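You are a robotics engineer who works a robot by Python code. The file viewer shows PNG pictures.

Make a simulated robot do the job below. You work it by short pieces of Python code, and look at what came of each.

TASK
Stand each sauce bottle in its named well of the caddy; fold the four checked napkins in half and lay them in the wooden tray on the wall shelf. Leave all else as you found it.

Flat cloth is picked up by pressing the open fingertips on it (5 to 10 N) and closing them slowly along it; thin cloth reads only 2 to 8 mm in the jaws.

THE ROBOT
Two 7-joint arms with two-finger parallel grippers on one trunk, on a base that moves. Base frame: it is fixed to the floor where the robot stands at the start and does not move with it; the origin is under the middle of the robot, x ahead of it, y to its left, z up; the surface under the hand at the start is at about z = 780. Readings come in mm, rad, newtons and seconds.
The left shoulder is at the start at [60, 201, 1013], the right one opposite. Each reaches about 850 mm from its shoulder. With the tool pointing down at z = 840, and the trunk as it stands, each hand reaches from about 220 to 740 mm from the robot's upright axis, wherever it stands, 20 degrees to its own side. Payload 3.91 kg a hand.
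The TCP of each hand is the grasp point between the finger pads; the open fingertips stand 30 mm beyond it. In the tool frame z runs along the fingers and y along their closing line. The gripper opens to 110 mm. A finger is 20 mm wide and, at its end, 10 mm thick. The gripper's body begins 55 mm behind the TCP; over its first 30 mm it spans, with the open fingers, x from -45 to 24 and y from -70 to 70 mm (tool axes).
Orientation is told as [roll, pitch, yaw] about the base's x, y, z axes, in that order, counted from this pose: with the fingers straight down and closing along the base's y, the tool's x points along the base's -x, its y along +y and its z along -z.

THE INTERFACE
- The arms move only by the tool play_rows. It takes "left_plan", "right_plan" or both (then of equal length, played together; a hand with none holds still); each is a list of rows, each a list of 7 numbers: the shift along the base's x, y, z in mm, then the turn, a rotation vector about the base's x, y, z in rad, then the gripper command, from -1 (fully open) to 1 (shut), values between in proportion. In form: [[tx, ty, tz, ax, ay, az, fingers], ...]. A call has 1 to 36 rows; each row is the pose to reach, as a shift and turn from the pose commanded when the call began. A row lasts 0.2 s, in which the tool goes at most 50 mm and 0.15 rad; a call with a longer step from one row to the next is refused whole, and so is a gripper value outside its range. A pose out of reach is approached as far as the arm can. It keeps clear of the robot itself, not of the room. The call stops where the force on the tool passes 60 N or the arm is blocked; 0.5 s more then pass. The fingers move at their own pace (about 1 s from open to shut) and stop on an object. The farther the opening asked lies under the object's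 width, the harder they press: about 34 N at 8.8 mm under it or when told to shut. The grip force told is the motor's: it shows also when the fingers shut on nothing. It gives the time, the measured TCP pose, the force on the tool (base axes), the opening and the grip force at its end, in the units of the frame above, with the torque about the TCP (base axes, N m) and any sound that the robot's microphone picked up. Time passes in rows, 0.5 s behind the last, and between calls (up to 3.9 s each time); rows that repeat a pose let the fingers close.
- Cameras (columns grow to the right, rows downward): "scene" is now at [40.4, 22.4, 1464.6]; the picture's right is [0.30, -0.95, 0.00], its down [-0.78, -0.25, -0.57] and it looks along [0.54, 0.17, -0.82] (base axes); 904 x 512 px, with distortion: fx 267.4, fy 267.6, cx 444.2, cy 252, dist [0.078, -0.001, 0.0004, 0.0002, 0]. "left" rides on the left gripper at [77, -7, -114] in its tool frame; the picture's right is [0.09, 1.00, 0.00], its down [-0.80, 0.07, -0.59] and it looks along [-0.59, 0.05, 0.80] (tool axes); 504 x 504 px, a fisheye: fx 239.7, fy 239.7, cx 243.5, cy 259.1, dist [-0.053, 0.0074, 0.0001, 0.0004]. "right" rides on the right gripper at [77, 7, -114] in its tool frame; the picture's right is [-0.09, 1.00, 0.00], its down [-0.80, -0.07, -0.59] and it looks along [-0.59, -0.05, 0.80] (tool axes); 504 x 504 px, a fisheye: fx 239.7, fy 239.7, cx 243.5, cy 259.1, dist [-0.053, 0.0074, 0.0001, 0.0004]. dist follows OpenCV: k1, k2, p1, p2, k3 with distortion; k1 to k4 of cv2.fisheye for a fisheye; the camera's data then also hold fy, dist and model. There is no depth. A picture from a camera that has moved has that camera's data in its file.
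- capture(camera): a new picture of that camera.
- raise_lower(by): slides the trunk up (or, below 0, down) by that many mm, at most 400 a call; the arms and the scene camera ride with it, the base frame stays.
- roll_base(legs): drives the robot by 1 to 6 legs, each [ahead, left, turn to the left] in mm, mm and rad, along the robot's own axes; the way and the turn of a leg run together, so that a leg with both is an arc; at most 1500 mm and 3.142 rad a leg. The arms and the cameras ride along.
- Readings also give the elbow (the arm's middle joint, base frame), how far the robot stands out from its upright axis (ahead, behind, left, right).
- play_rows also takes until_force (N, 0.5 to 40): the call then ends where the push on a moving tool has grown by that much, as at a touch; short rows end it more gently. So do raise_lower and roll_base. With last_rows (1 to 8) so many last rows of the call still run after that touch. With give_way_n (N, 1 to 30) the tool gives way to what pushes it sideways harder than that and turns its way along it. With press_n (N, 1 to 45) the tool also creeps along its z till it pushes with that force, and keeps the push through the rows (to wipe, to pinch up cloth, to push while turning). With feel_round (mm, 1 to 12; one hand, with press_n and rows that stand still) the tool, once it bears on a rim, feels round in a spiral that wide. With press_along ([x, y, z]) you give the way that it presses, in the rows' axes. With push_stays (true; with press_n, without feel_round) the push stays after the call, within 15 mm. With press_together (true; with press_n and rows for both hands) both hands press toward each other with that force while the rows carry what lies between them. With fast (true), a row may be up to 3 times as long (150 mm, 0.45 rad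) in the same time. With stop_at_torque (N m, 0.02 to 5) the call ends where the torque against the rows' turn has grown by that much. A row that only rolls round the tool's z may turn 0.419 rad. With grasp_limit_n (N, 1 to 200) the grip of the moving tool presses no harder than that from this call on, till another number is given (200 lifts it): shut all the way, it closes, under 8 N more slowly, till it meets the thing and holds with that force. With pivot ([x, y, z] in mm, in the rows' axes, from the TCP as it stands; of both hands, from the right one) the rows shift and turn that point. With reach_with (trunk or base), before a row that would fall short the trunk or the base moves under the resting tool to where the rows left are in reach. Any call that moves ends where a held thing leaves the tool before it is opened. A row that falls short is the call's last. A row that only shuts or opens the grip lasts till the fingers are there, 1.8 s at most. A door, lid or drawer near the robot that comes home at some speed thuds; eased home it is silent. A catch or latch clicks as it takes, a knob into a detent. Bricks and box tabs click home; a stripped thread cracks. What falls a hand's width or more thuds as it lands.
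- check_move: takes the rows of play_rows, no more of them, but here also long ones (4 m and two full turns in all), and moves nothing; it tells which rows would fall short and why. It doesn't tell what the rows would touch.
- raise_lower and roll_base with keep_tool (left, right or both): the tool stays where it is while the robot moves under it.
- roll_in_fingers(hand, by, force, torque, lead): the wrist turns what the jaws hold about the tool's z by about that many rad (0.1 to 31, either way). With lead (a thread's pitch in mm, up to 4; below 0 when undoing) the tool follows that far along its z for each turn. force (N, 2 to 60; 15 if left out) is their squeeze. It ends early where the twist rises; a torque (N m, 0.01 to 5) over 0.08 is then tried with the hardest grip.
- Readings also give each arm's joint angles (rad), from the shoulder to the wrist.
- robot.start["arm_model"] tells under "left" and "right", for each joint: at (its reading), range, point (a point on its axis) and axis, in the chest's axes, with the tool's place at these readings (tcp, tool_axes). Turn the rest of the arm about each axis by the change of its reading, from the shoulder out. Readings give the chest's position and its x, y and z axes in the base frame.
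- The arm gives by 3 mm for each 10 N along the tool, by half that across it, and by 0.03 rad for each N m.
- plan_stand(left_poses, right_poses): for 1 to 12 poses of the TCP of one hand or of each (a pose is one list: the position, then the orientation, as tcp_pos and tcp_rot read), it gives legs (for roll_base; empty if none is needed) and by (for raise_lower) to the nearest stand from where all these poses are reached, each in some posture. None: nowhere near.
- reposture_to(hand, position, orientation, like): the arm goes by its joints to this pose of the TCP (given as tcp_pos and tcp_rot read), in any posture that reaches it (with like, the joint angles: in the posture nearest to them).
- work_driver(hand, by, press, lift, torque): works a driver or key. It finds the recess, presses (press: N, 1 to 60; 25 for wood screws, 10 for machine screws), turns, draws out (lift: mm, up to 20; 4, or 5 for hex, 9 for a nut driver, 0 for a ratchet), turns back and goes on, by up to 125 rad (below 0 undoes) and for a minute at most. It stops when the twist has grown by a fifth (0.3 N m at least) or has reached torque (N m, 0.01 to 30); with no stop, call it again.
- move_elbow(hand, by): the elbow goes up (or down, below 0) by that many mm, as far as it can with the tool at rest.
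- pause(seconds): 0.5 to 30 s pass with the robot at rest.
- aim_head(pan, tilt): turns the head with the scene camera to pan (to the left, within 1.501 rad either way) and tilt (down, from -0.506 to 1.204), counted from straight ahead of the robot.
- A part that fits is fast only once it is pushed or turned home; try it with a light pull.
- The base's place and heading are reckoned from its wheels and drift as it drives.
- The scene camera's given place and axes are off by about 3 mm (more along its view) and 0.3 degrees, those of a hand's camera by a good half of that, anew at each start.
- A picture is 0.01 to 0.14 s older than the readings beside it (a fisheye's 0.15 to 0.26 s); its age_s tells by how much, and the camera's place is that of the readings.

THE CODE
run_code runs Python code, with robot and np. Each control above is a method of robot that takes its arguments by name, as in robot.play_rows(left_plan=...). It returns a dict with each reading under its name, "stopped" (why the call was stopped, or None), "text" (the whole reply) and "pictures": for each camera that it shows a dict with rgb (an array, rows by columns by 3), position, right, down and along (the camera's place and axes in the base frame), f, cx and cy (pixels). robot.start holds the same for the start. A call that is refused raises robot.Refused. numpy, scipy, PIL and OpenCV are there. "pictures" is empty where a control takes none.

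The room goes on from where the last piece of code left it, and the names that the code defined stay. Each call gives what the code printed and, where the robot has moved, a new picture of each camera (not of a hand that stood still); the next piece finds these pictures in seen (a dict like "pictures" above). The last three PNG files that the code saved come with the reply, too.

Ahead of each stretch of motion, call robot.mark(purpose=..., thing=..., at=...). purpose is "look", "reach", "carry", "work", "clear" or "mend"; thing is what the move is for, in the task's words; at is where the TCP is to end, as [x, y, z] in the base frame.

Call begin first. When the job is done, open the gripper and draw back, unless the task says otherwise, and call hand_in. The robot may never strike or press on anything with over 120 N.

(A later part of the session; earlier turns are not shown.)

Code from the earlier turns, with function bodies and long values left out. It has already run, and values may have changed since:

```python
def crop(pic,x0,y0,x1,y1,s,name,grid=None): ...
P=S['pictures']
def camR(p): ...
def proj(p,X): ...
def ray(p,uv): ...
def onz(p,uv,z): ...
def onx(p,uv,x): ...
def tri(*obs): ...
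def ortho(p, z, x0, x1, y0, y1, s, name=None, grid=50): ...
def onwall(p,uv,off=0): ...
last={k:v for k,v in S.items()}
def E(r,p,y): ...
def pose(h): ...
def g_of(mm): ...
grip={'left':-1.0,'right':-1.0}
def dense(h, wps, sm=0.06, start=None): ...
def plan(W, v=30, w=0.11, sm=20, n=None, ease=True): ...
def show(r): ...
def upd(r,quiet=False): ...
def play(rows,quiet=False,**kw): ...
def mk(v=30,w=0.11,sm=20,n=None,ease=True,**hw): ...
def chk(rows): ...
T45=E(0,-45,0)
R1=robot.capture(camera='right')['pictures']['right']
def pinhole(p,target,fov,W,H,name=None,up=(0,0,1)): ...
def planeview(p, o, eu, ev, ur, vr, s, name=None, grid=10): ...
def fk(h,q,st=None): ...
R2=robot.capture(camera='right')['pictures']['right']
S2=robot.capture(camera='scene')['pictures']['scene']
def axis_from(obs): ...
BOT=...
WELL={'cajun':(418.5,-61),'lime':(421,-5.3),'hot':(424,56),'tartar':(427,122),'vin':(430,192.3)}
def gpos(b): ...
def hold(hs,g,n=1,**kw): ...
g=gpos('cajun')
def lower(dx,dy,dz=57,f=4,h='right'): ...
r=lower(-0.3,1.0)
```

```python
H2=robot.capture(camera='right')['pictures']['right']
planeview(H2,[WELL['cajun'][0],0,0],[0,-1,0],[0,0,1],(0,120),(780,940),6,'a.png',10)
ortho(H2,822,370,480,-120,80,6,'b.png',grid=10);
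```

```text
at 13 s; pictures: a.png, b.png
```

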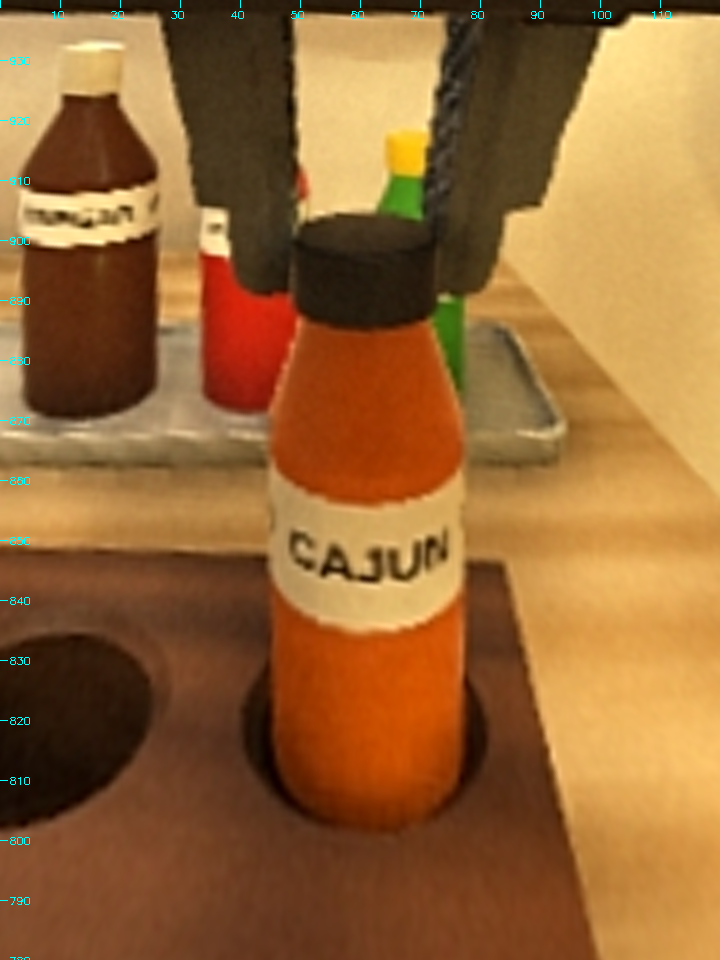

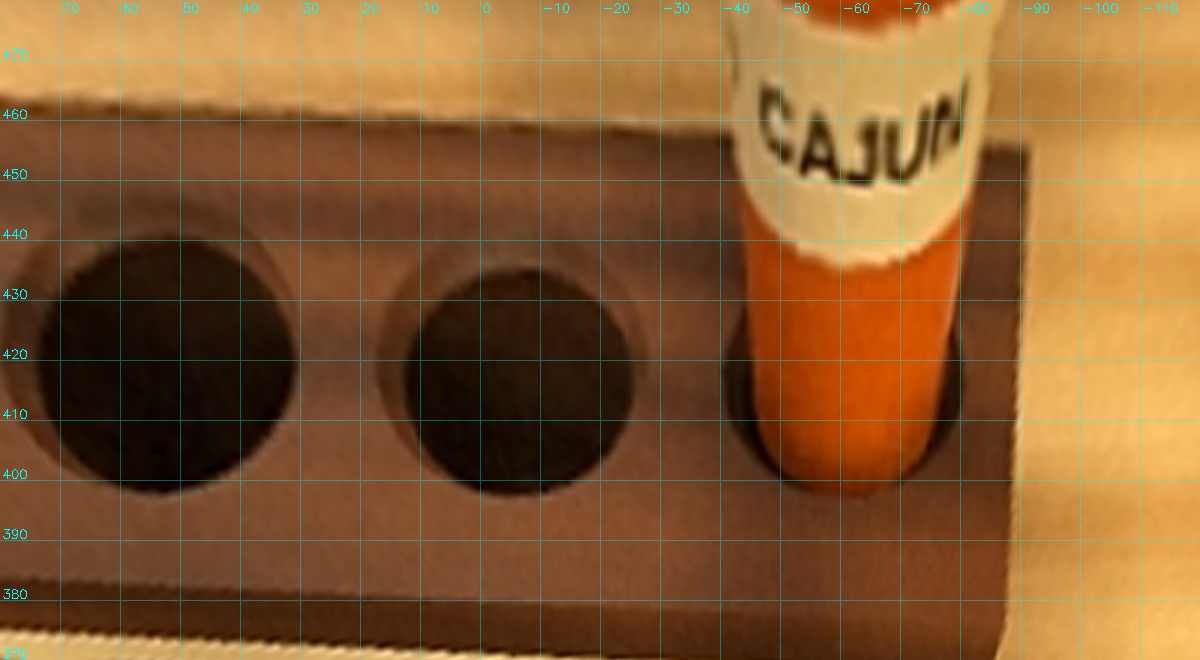

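```python
r=lower(0,0,dz=38,f=7)
```

```text
t=15.0 stopped=stopped in row 8 (right hand): the force on the tool changed by as much as was asked; the commanded pose now lies on the row's line, as far along as the tool got
 left p=[382.3, 322.7, 1018.8] rpy=[-0.1, 0.1, 0.0] F=[0.1, -0.1, 0.1] M=[0.01, 0.02, 0.0] gap=109.9 gf=0.1 elbow=[87.0, 319.0, 1329.0]
 right p=[409.4, -59.5, 887.3] rpy=[0.2, -44.9, 0.0] F=[0.1, -0.5, -0.6] M=[0.07, -0.02, 0.06] gap=22.0 gf=34.3 elbow=[206.0, -178.0, 1317.0]
  | right joints allow a turn about the tool's z of: [0.524, -6.283]
  | stopped in row 8 (right hand): the force on the tool changed by as much as was asked; the commanded pose now lies on the row's line, as far along as the tool got
at 15 s; pictures: scene, right
```

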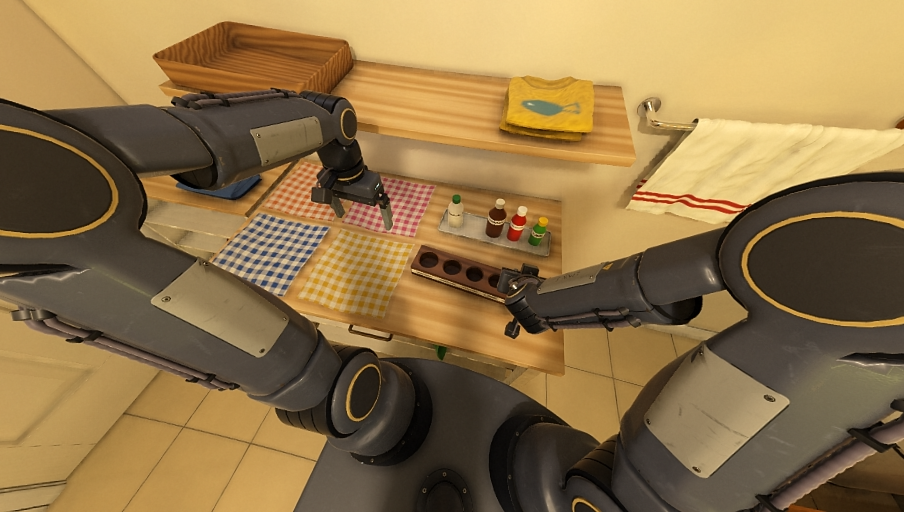

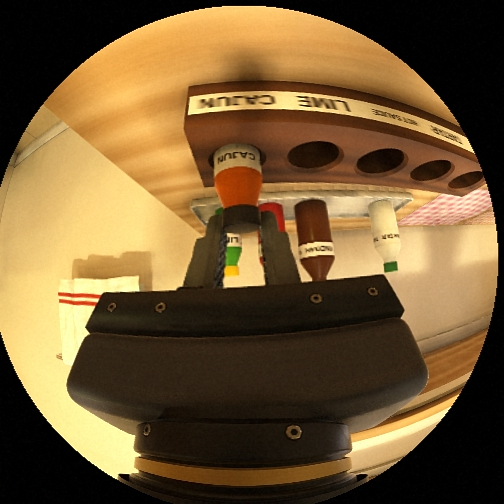

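```python
def release(b,op=42):
    p,_=pose('right')
    robot.mark(purpose='clear',thing=b+' bottle',at=(p+[0,0,35]).tolist())
    hold(['right'],g_of(op),quiet=True)
def fetch(b,name,via,cvia,zc=50,op=42):
    g=gpos(b)
    robot.mark(purpose='reach',thing=name,at=g.tolist())
    play(mk(v=32,sm=12,right=[(v,T45,g_of(op)) for v in via]+[(g+[-35,0,16],T45,None),(g,T45,None)]),quiet=True)
    r=hold(['right'],1.0)
    if not 19<r['right_finger_gap']<28: print('BAD GRIP');return None
    hv=np.array([WELL[b][0]-9.5,WELL[b][1],g[2]+zc])
    robot.mark(purpose='carry',thing=name,at=[hv[0],hv[1],g[2]+3])
    play(mk(v=30,sm=12,right=[(g+[-3,0,30],T45,None)]+[(v,None,None) for v in cvia]+[(hv,None,None)]))
    H=robot.capture(camera='right')['pictures']['right'];y=WELL[b][1]
    planeview(H,[WELL[b][0],0,0],[0,-1,0],[0,0,1],(-y-60,-y+60),(780,990),5,'a.png',10)
    ortho(H,822,375,485,y-70,y+70,7,'b.png',grid=10)
    print('cam',H['position'],'bottom z',784+last['right_tcp_pos'][2]-g[2])
    return H
WELL.update({'lime':(421,-4.8),'hot':(424,55.8)})
release('CAJUN')
H=fetch('lime','LIME sauce bottle',[[405,-60,928],[500,-85,935]],[[540,-85,955],[445,-15,957]])
```

```text
t=19.3 stopped=None
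 left p=[382.4, 322.6, 1018.8] rpy=[-0.1, 0.1, 0.0] F=[-0.1, 0.1, 0.0] M=[-0.03, 0.0, 0.01] gap=109.9 gf=0.1 elbow=[86.0, 319.0, 1329.0]
 right p=[609.7, -91.3, 897.7] rpy=[-0.1, -44.6, 0.3] F=[0.0, -0.6, -0.2] M=[0.04, -0.04, 0.06] gap=22.4 gf=34.5 elbow=[271.0, -175.0, 1276.0]
  | right joints allow a turn about the tool's z of: [1.222, -6.109]
t=21.9 stopped=None
 left p=[382.5, 322.8, 1018.7] rpy=[-0.1, 0.1, 0.0] F=[-0.2, 0.3, -0.2] M=[-0.05, -0.01, 0.01] gap=109.9 gf=0.0 elbow=[87.0, 319.0, 1329.0]
 right p=[411.3, -4.7, 946.8] rpy=[0.0, -45.0, -0.2] F=[0.7, -0.5, -0.8] M=[0.06, 0.04, 0.06] gap=22.4 gf=34.1 elbow=[162.0, -173.0, 1334.0]
  | right joints allow a turn about the tool's z of: [0.873, -5.061]
cam [275.7   2.6 973.2] bottom z 833.8
at 22 s; pictures: scene, right, a.png, b.png
```

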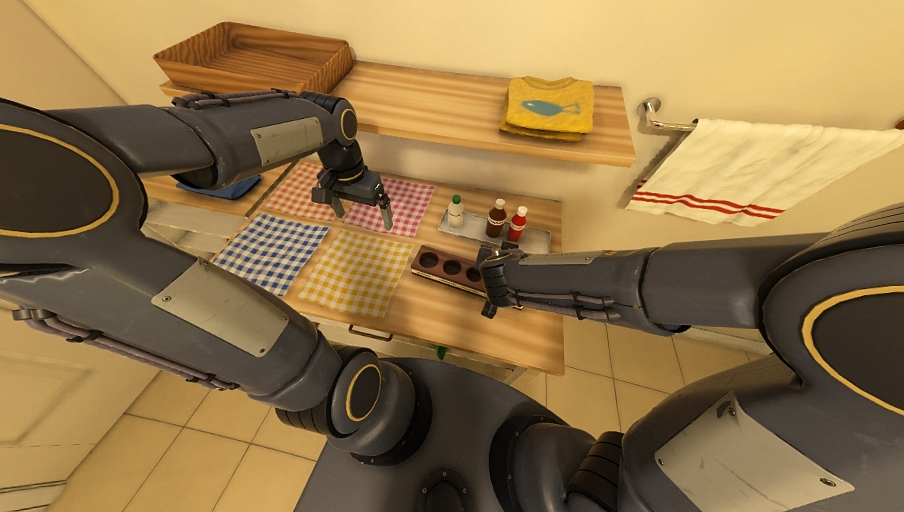

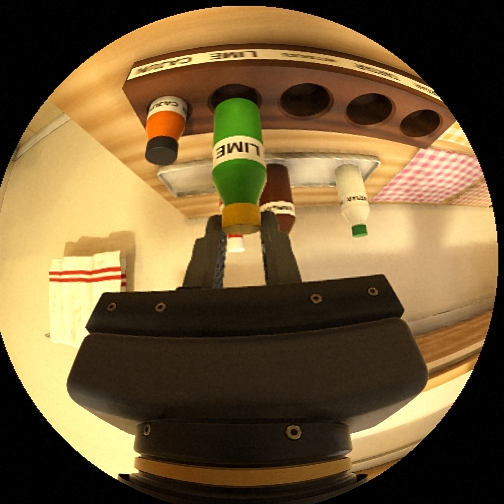

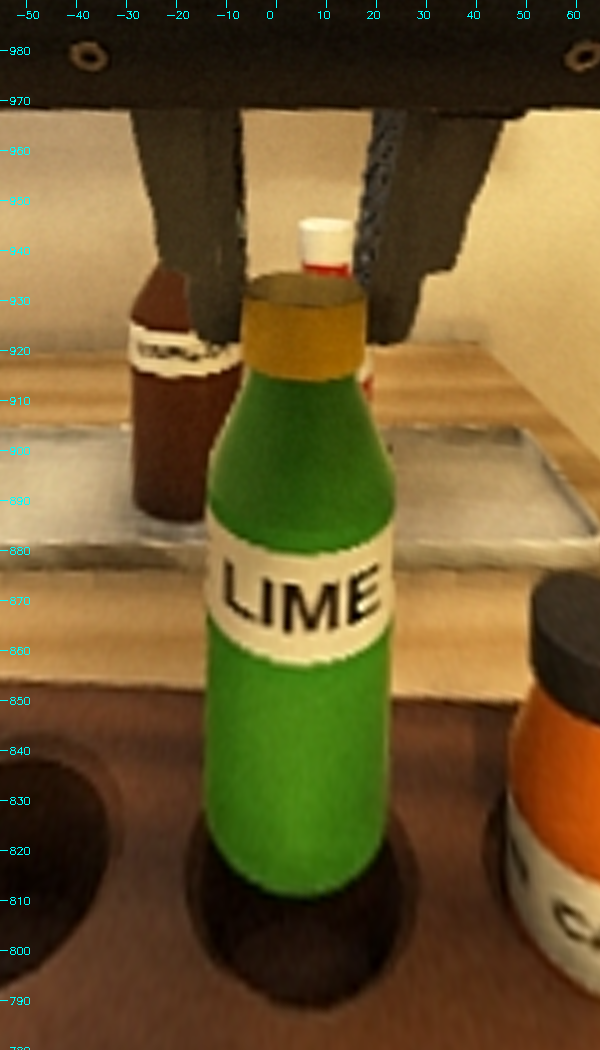

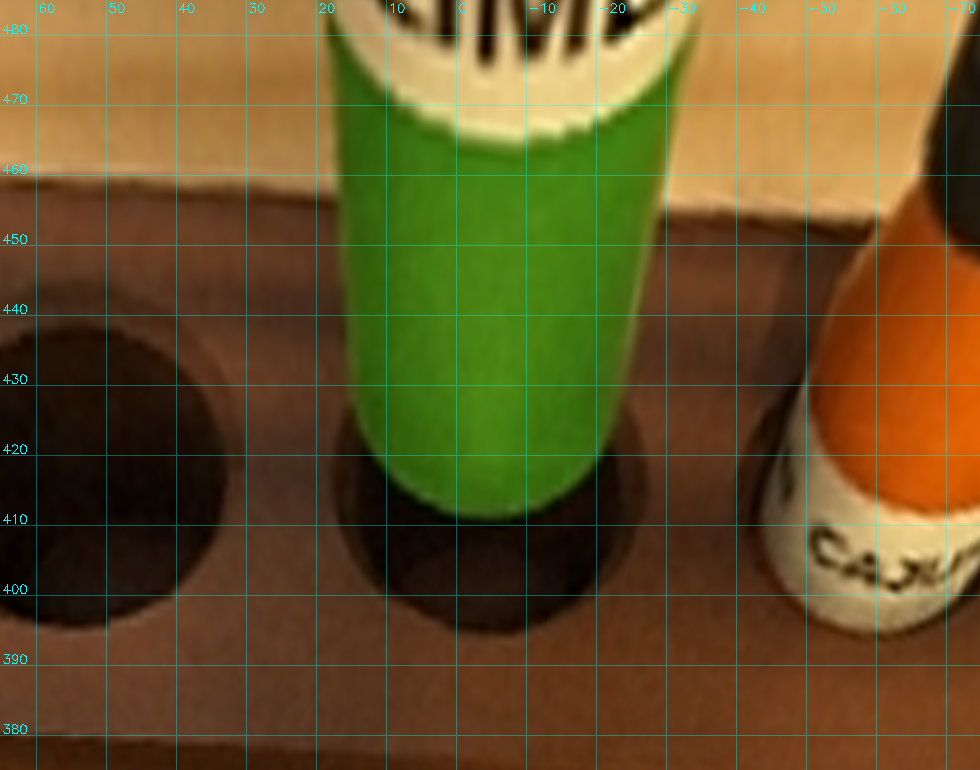

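```python
r=lower(-1.8,-0.5,dz=53,f=8)
```

```text
t=24.8 stopped=stopped in row 12 (right hand): the force on the tool changed by as much as was asked; the commanded pose now lies on the row's line, as far along as the tool got
 left p=[382.4, 322.9, 1018.7] rpy=[-0.1, 0.1, 0.0] F=[-0.3, 0.1, 0.0] M=[-0.02, -0.02, 0.02] gap=109.9 gf=0.0 elbow=[87.0, 319.0, 1329.0]
 right p=[410.5, -4.8, 901.9] rpy=[0.0, -45.1, -0.2] F=[0.9, -1.0, -0.6] M=[0.09, -0.05, 0.1] gap=22.4 gf=34.1 elbow=[186.0, -136.0, 1320.0]
  | right joints allow a turn about the tool's z of: [0.698, -4.887]
  | stopped in row 12 (right hand): the force on the tool changed by as much as was asked; the commanded pose now lies on the row's line, as far along as the tool got
at 25 s; pictures: scene, right
```

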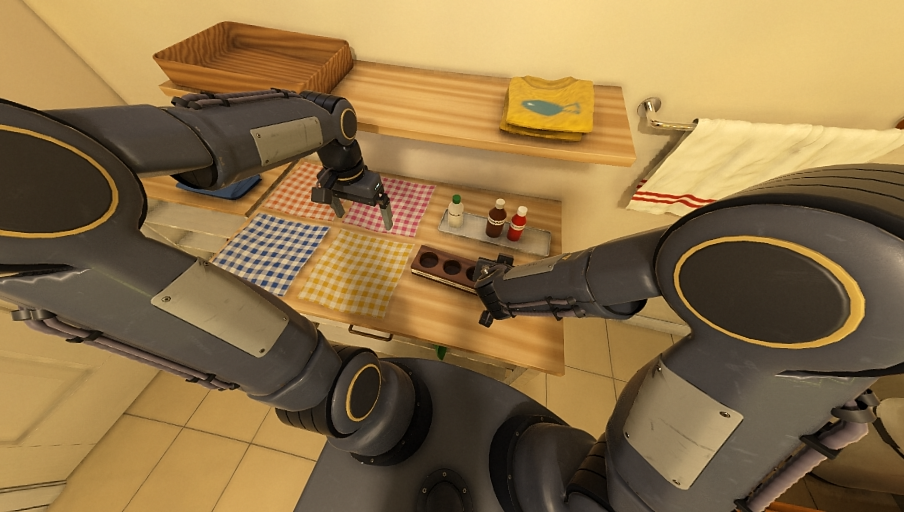

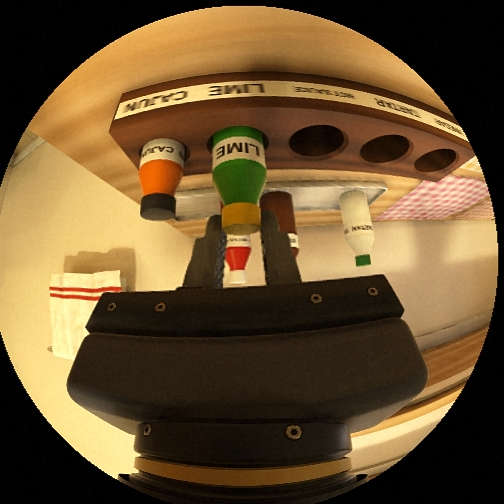

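```python
WELL.update({'hot':(423,55.8),'tartar':(426,122),'vin':(429,192.3)})
release('LIME')
H=fetch('hot','HOT SAUCE bottle',[[407,-5,944],[500,-24,955]],[[540,-22,974],[475,52,977]])
```

```text
t=28.9 stopped=None
 left p=[382.4, 322.8, 1018.7] rpy=[-0.1, 0.1, 0.0] F=[-0.2, 0.2, -0.1] M=[-0.03, 0.0, 0.0] gap=109.9 gf=0.1 elbow=[86.0, 319.0, 1329.0]
 right p=[609.6, -27.7, 918.6] rpy=[0.0, -45.2, 0.4] F=[0.3, -0.4, -0.1] M=[0.07, 0.03, 0.07] gap=23.4 gf=34.6 elbow=[268.0, -152.0, 1275.0]
  | right joints allow a turn about the tool's z of: [3.665, -4.712]
t=31.5 stopped=None
 left p=[382.5, 323.0, 1018.7] rpy=[-0.1, 0.1, 0.0] F=[0.0, 0.2, -0.1] M=[-0.03, 0.02, 0.01] gap=109.9 gf=0.0 elbow=[87.0, 319.0, 1329.0]
 right p=[413.4, 56.2, 968.6] rpy=[0.5, -45.0, -0.6] F=[0.3, -0.3, -1.6] M=[0.05, 0.01, 0.04] gap=23.8 gf=34.1 elbow=[163.0, -145.0, 1330.0]
  | right joints allow a turn about the tool's z of: [1.047, -4.887]
cam [277.9  63.3 995.1] bottom z 834.0999999999999
at 32 s; pictures: scene, right, a.png, b.png
```

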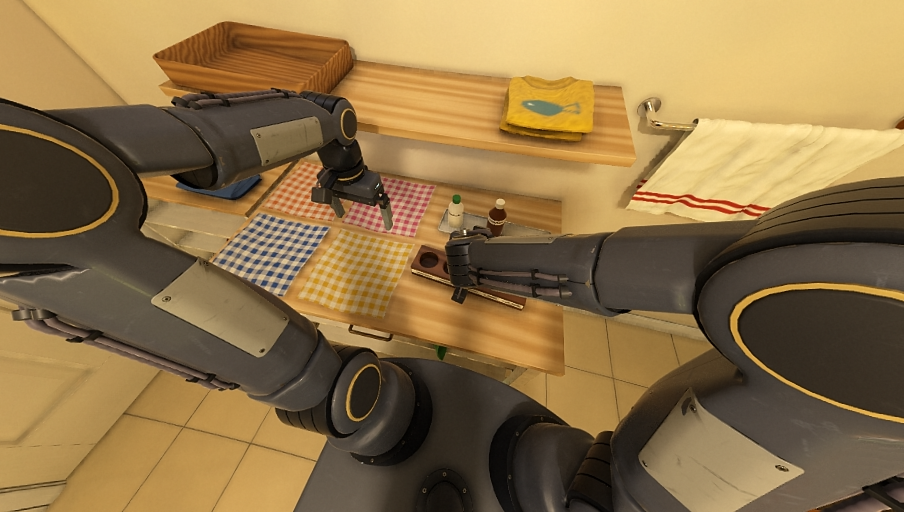

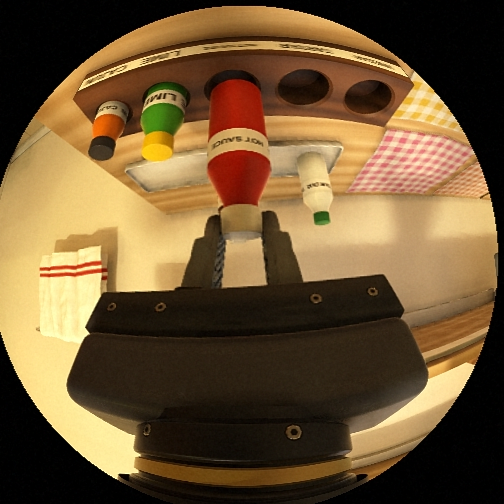

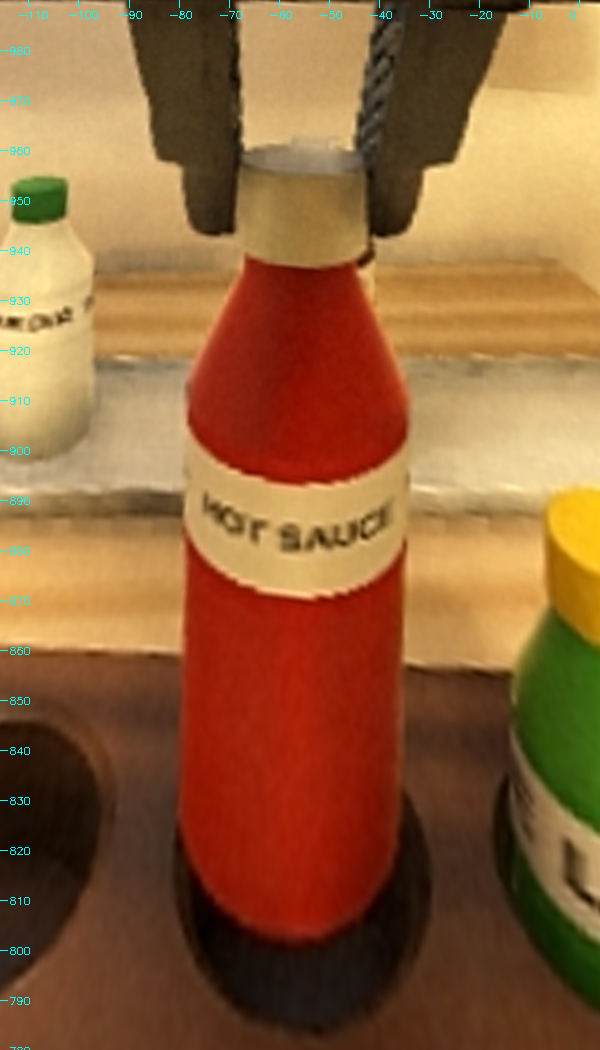

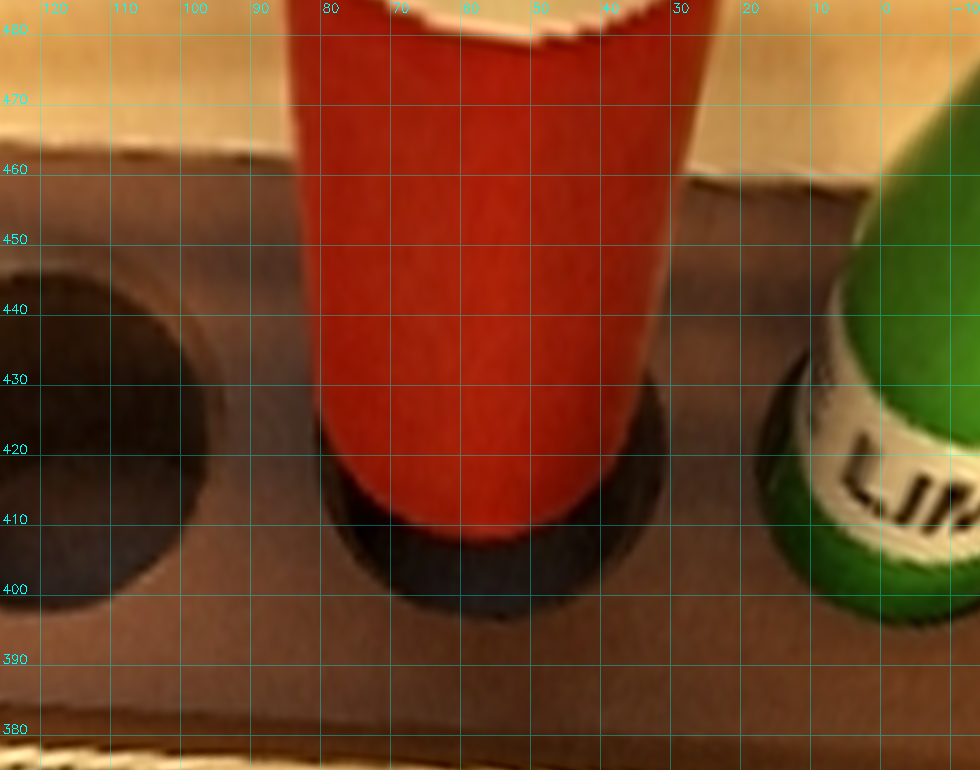

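```python
r=lower(1.8,-2.5,dz=53,f=8)
```

```text
t=34.5 stopped=stopped in row 12 (right hand): the force on the tool changed by as much as was asked; the commanded pose now lies on the row's line, as far along as the tool got
 left p=[382.4, 323.0, 1018.6] rpy=[-0.1, 0.1, 0.0] F=[-0.2, 0.2, 0.0] M=[-0.01, -0.01, 0.01] gap=109.9 gf=0.1 elbow=[87.0, 319.0, 1329.0]
 right p=[415.3, 53.5, 922.6] rpy=[0.5, -45.2, -0.6] F=[1.4, -0.4, -1.1] M=[0.05, -0.1, 0.05] gap=23.8 gf=33.4 elbow=[179.0, -113.0, 1317.0]
  | right joints allow a turn about the tool's z of: [1.047, -5.061]
  | stopped in row 12 (right hand): the force on the tool changed by as much as was asked; the commanded pose now lies on the row's line, as far along as the tool got
at 34 s; pictures: scene, right
```

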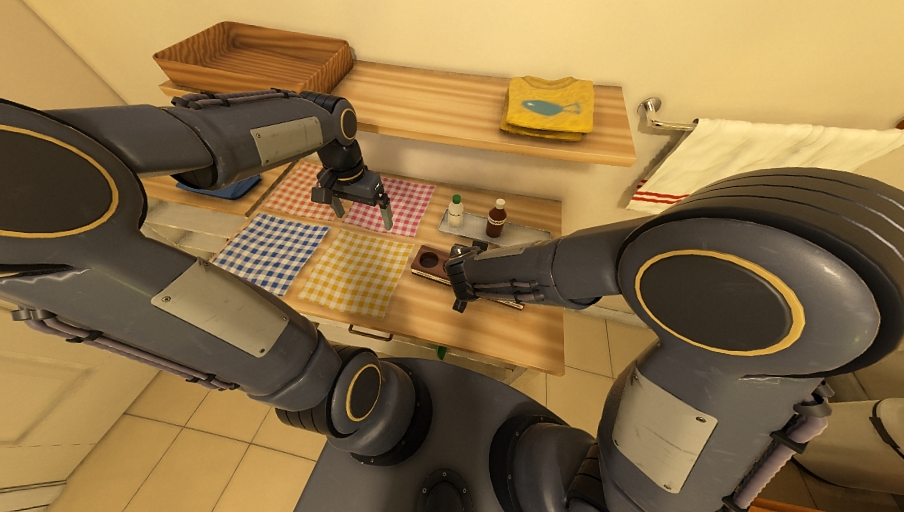

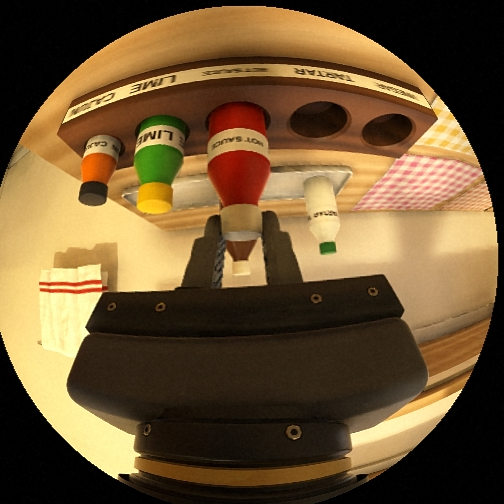

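```python
release('HOT SAUCE')
H=fetch('tartar','TARTAR sauce bottle',[[412,56,962],[500,150,958]],[[540,160,966],[475,124,969]])
```

```text
t=39.5 stopped=None
 left p=[382.4, 323.0, 1018.7] rpy=[-0.1, 0.1, 0.0] F=[0.0, 0.2, 0.0] M=[-0.02, 0.02, 0.0] gap=109.9 gf=0.0 elbow=[86.0, 319.0, 1329.0]
 right p=[609.1, 167.5, 909.7] rpy=[-0.2, -44.9, 0.0] F=[0.4, -1.0, 0.0] M=[0.04, -0.05, 0.06] gap=23.4 gf=33.5 elbow=[288.0, -44.0, 1206.0]
  | right joints allow a turn about the tool's z of: [2.618, -4.538]
t=42.0 stopped=None
 left p=[382.6, 323.0, 1018.6] rpy=[-0.1, 0.1, 0.0] F=[0.0, 0.1, 0.0] M=[0.0, 0.02, 0.0] gap=109.9 gf=0.1 elbow=[87.0, 319.0, 1329.0]
 right p=[416.1, 121.7, 961.0] rpy=[0.0, -45.0, 0.1] F=[0.2, -0.6, -2.0] M=[0.07, -0.03, 0.06] gap=23.4 gf=34.2 elbow=[175.0, -94.0, 1313.0]
  | right joints allow a turn about the tool's z of: [1.396, -4.887]
cam [280.4 128.3 987.4] bottom z 834.5
at 42 s; pictures: scene, right, a.png, b.png
```

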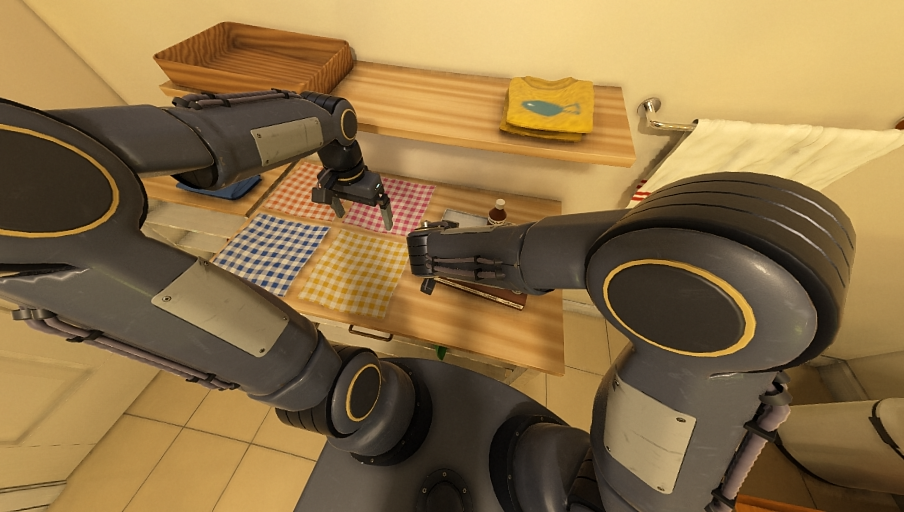

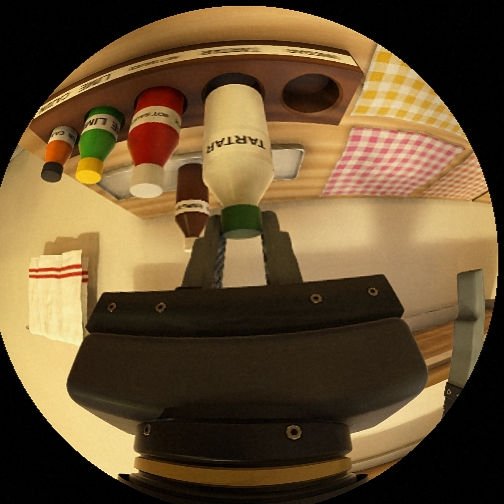

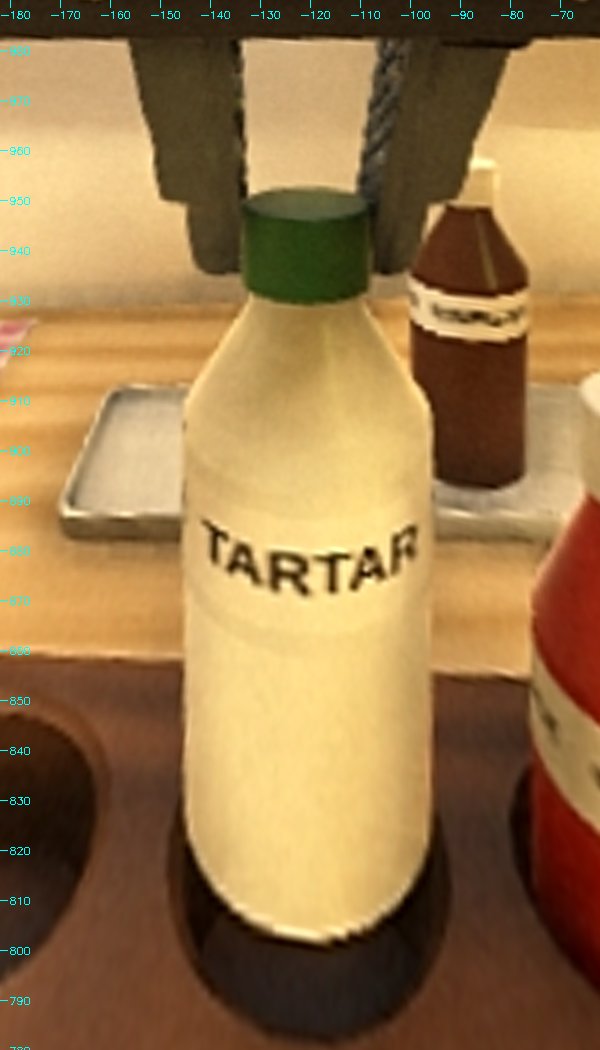

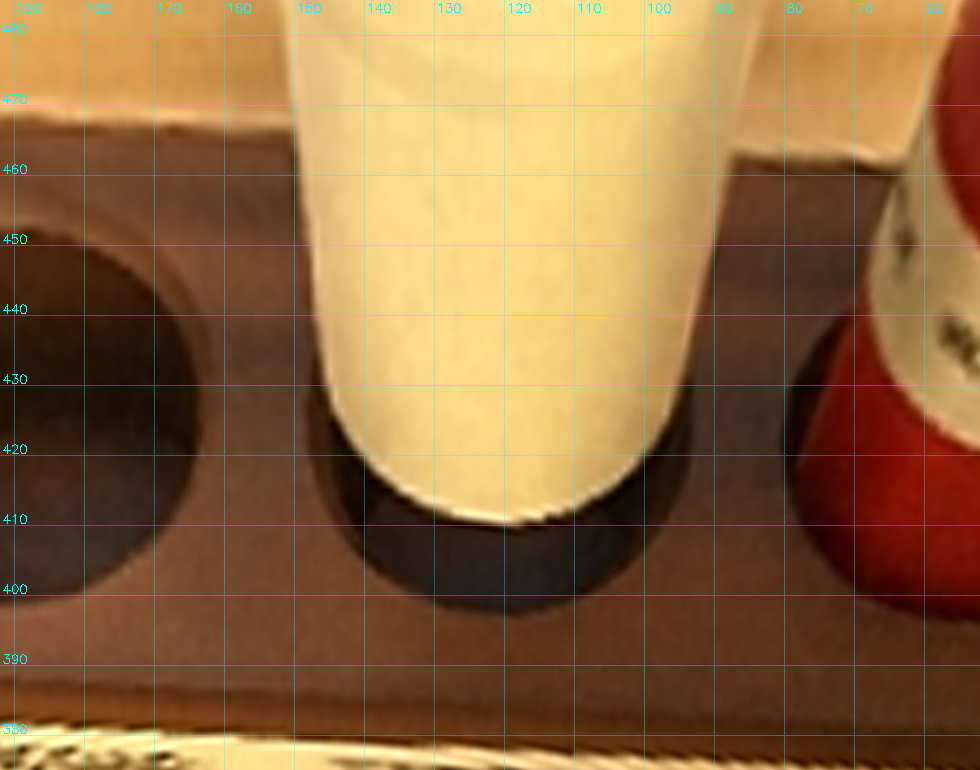

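```python
r=lower(0.7,-0.2,dz=53,f=8)
crop(P['scene'],140,10,370,110,6,'a.png',10)
ortho(P['scene'],1143,440,860,380,900,2.4,'b.png',grid=20);
```

```text
t=45.0 stopped=stopped in row 13 (right hand): the force on the tool changed by as much as was asked; the commanded pose now lies on the row's line, as far along as the tool got
 left p=[382.3, 323.1, 1018.6] rpy=[-0.1, 0.1, 0.0] F=[0.1, 0.0, 0.2] M=[0.0, 0.03, 0.01] gap=109.9 gf=0.1 elbow=[87.0, 319.0, 1329.0]
 right p=[417.5, 121.3, 913.9] rpy=[0.0, -45.0, 0.1] F=[0.7, -0.4, -0.6] M=[0.08, 0.03, 0.05] gap=23.4 gf=33.9 elbow=[184.0, -64.0, 1296.0]
  | right joints allow a turn about the tool's z of: [1.396, -5.061]
  | stopped in row 13 (right hand): the force on the tool changed by as much as was asked; the commanded pose now lies on the row's line, as far along as the tool got
at 45 s; pictures: scene, right, a.png, b.png
```

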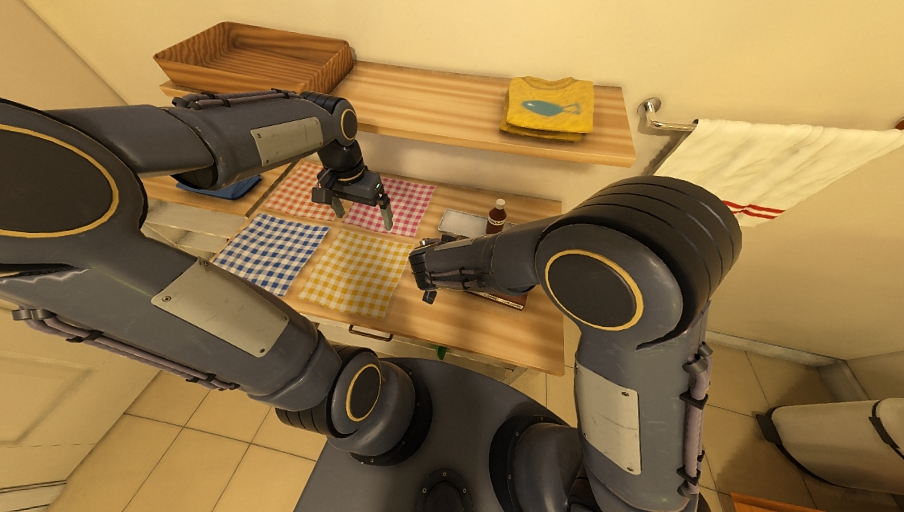

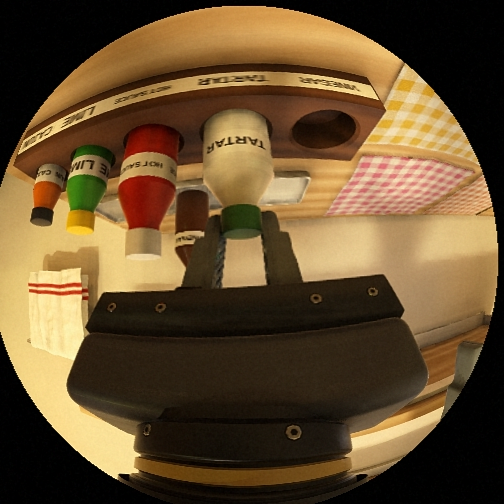

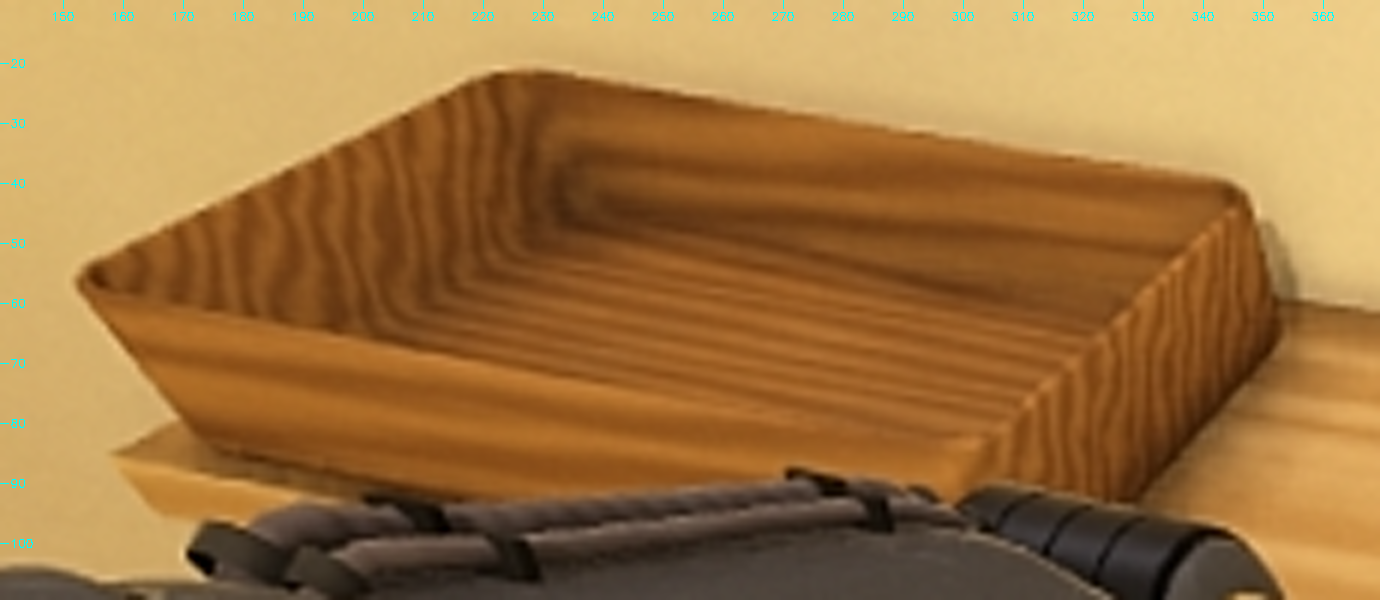

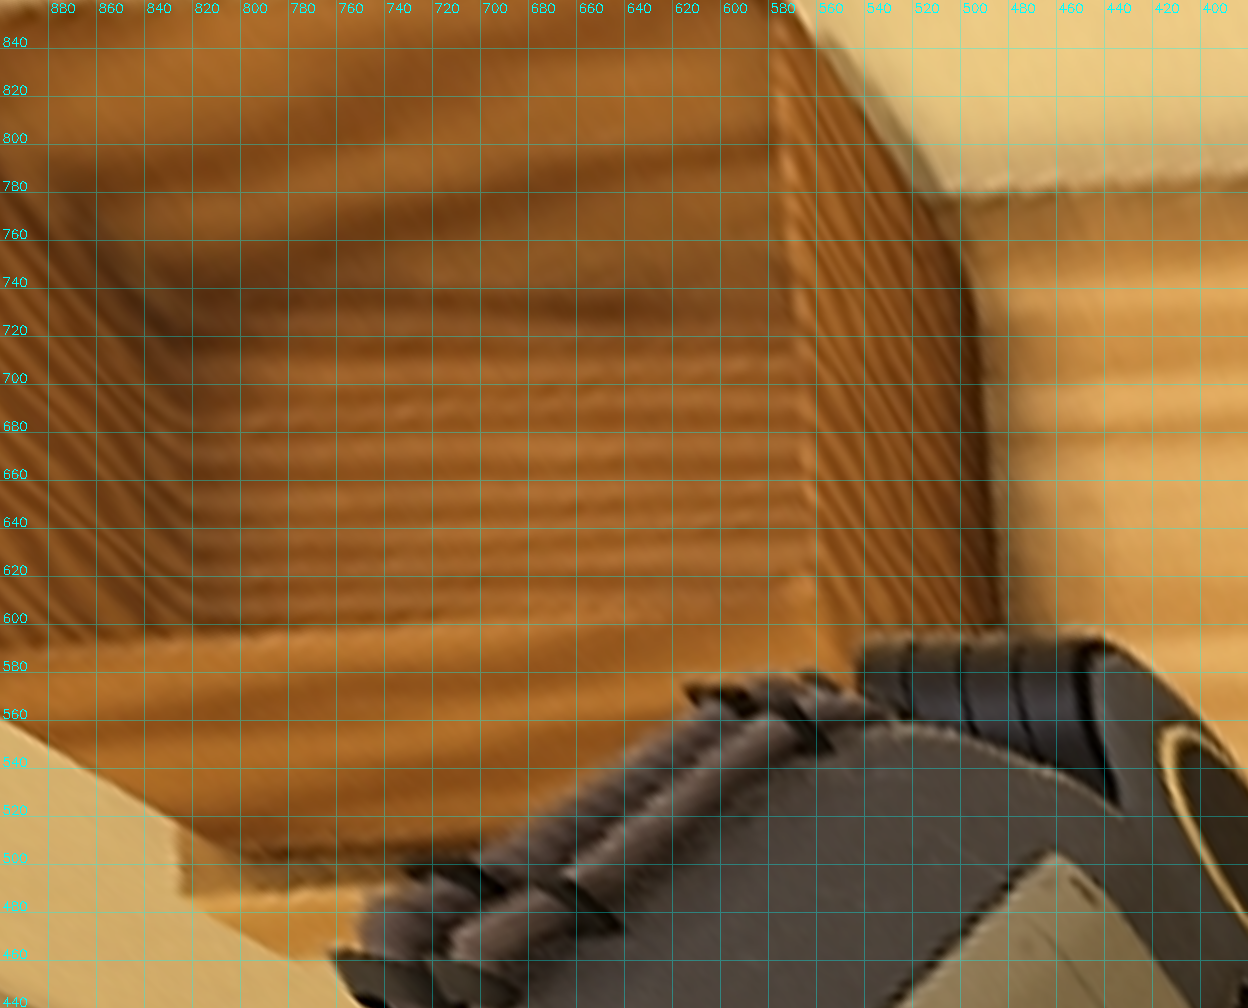

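```python
release('TARTAR')
b='vin';name='VINEGAR bottle';g=gpos(b)
rows=mk(v=32,sm=12,right=[([414,121,958],T45,g_of(42)),([500,55,972],T45,None),(g+[-35,0,18],T45,None),(g,T45,None)])
n=len(rows['right']);n=max(n,14)
rows=mk(n=n,sm=12,right=[([414,121,958],T45,g_of(42)),([500,55,972],T45,None),(g+[-35,0,18],T45,None),(g,T45,None)])
rows.update(mk(n=n,left=[([380,355,1018],E(0,0,-90),g_of(52))]))
chk(rows)
robot.mark(purpose='reach',thing=name,at=g.tolist())
play(rows,quiet=True)
r=hold(['right'],1.0)
if 19<r['right_finger_gap']<28:
    hv=np.array([WELL[b][0]-9.5,WELL[b][1]-0.7,g[2]+50])
    robot.mark(purpose='carry',thing=name,at=[hv[0],hv[1],g[2]+3])
    play(mk(v=28,sm=12,right=[(g+[-8,0,26],T45,None),([555,60,g[2]+45],None,None),([500,175,g[2]+56],None,None),([465,193,g[2]+57],None,None),(hv,None,None)]))
    H=robot.capture(camera='right')['pictures']['right'];y=WELL[b][1]
    planeview(H,[WELL[b][0],0,0],[0,-1,0],[0,0,1],(-y-60,-y+60),(780,990),5,'a.png',10)
    ortho(H,822,375,485,y-70,y+70,7,'b.png',grid=10)
    print('cam',H['position'],'bottom z',784+last['right_tcp_pos'][2]-g[2])
```

```text
every row is in reach
t=50.4 stopped=None
 left p=[379.4, 353.8, 1019.3] rpy=[0.2, -0.3, -89.8] F=[0.1, 0.2, 0.1] M=[-0.02, 0.03, 0.01] gap=52.8 gf=0.0 elbow=[84.0, 322.0, 1329.0]
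 right p=[608.7, 36.9, 928.0] rpy=[-0.1, -45.2, 0.2] F=[0.0, -0.5, 0.0] M=[0.06, 0.04, 0.08] gap=23.8 gf=34.0 elbow=[271.0, -120.0, 1265.0]
  | right joints allow a turn about the tool's z of: [3.316, -4.538]
t=53.4 stopped=None
 left p=[379.6, 353.8, 1019.3] rpy=[0.2, -0.3, -89.8] F=[0.2, 0.0, 0.1] M=[0.01, 0.05, 0.01] gap=52.8 gf=0.0 elbow=[84.0, 322.0, 1329.0]
 right p=[419.9, 191.3, 979.0] rpy=[0.5, -45.0, -0.4] F=[0.6, -0.8, -2.7] M=[0.08, 0.02, 0.09] gap=23.8 gf=34.0 elbow=[180.0, -56.0, 1295.0]
  | right joints allow a turn about the tool's z of: [1.571, -4.887]
cam [ 284.3  197.9 1005.6] bottom z 834.5
at 53 s; pictures: scene, right, left, a.png, b.png
```

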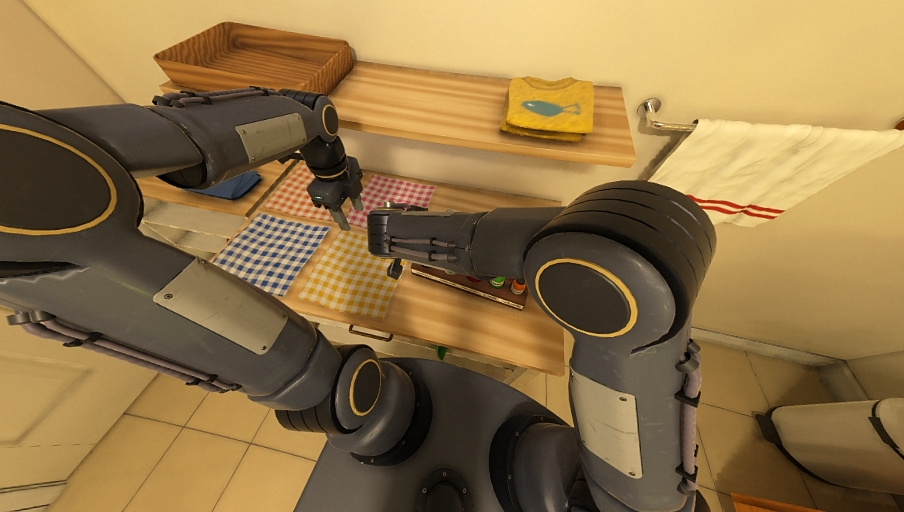

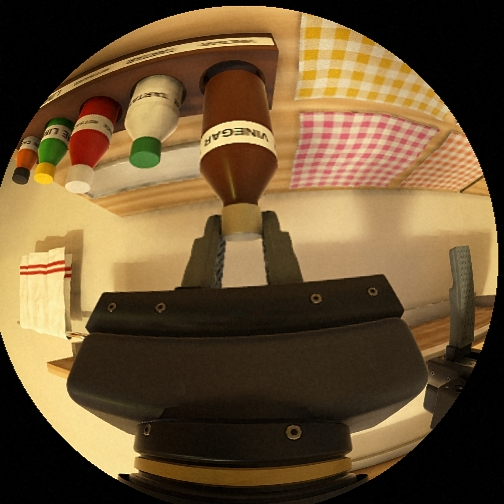

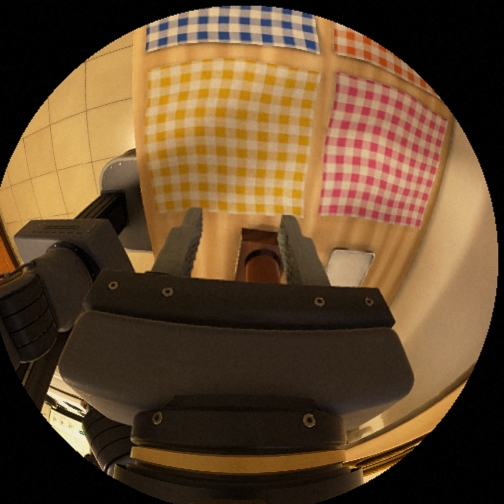

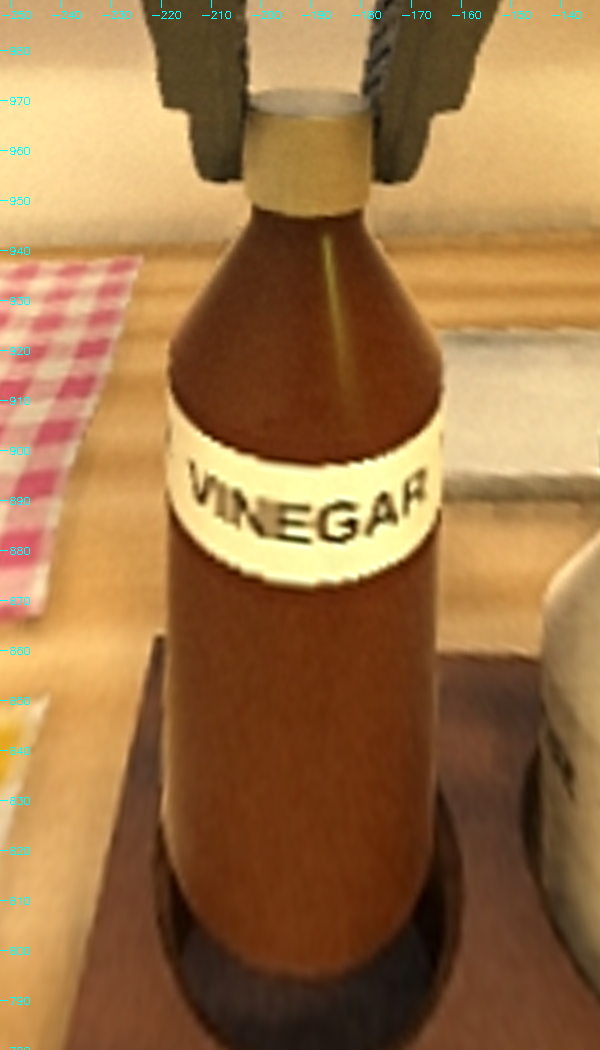

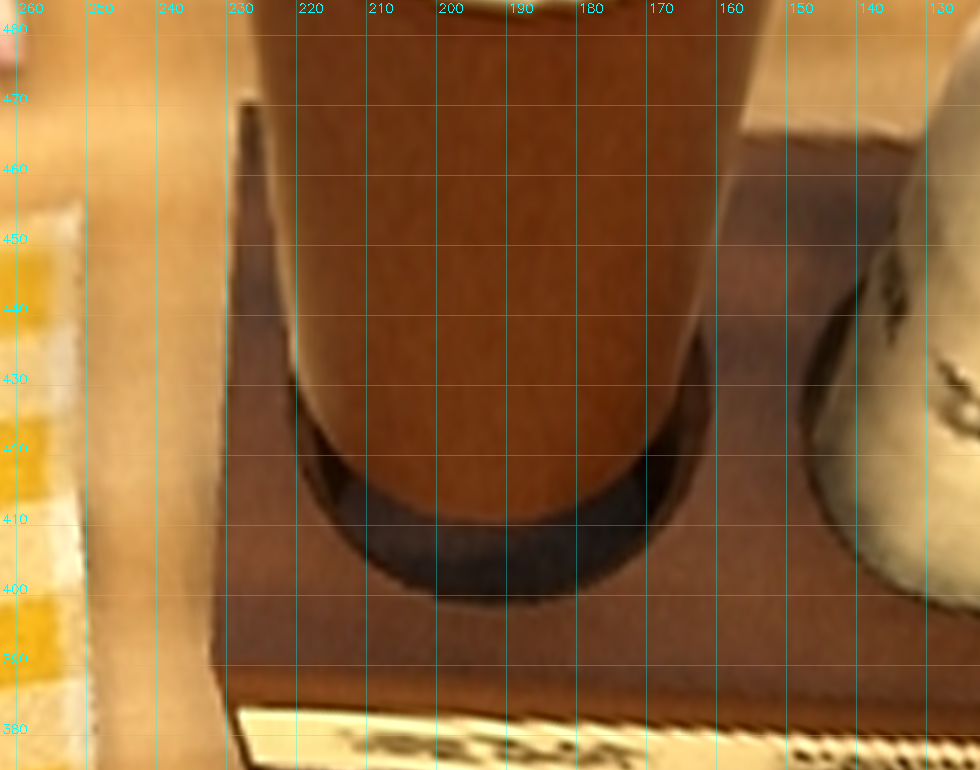

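```python
c=robot.capture(camera='right')['pictures']['right']
print(last['t'],last['right_tcp_pos'],c['position'])
if np.linalg.norm(c['position']-H['position'])<2:
    r=lower(1.2,-2.3,dz=53,f=8)
```

```text
53.4 [419.9, 191.3, 979.0] [ 284.3  197.9 1005.6]
t=56.5 stopped=stopped in row 13 (right hand): the force on the tool changed by as much as was asked; the commanded pose now lies on the row's line, as far along as the tool got
 left p=[379.4, 353.8, 1019.2] rpy=[0.2, -0.3, -89.8] F=[0.0, 0.2, 0.0] M=[-0.02, 0.03, 0.01] gap=52.8 gf=0.1 elbow=[84.0, 322.0, 1329.0]
 right p=[421.4, 189.5, 932.1] rpy=[0.5, -45.1, -0.3] F=[0.5, -0.2, -0.4] M=[0.12, -0.01, 0.09] gap=23.8 gf=34.2 elbow=[184.0, -33.0, 1280.0]
  | right joints allow a turn about the tool's z of: [1.745, -4.887]
  | stopped in row 13 (right hand): the force on the tool changed by as much as was asked; the commanded pose now lies on the row's line, as far along as the tool got
at 56 s; pictures: scene, right
```

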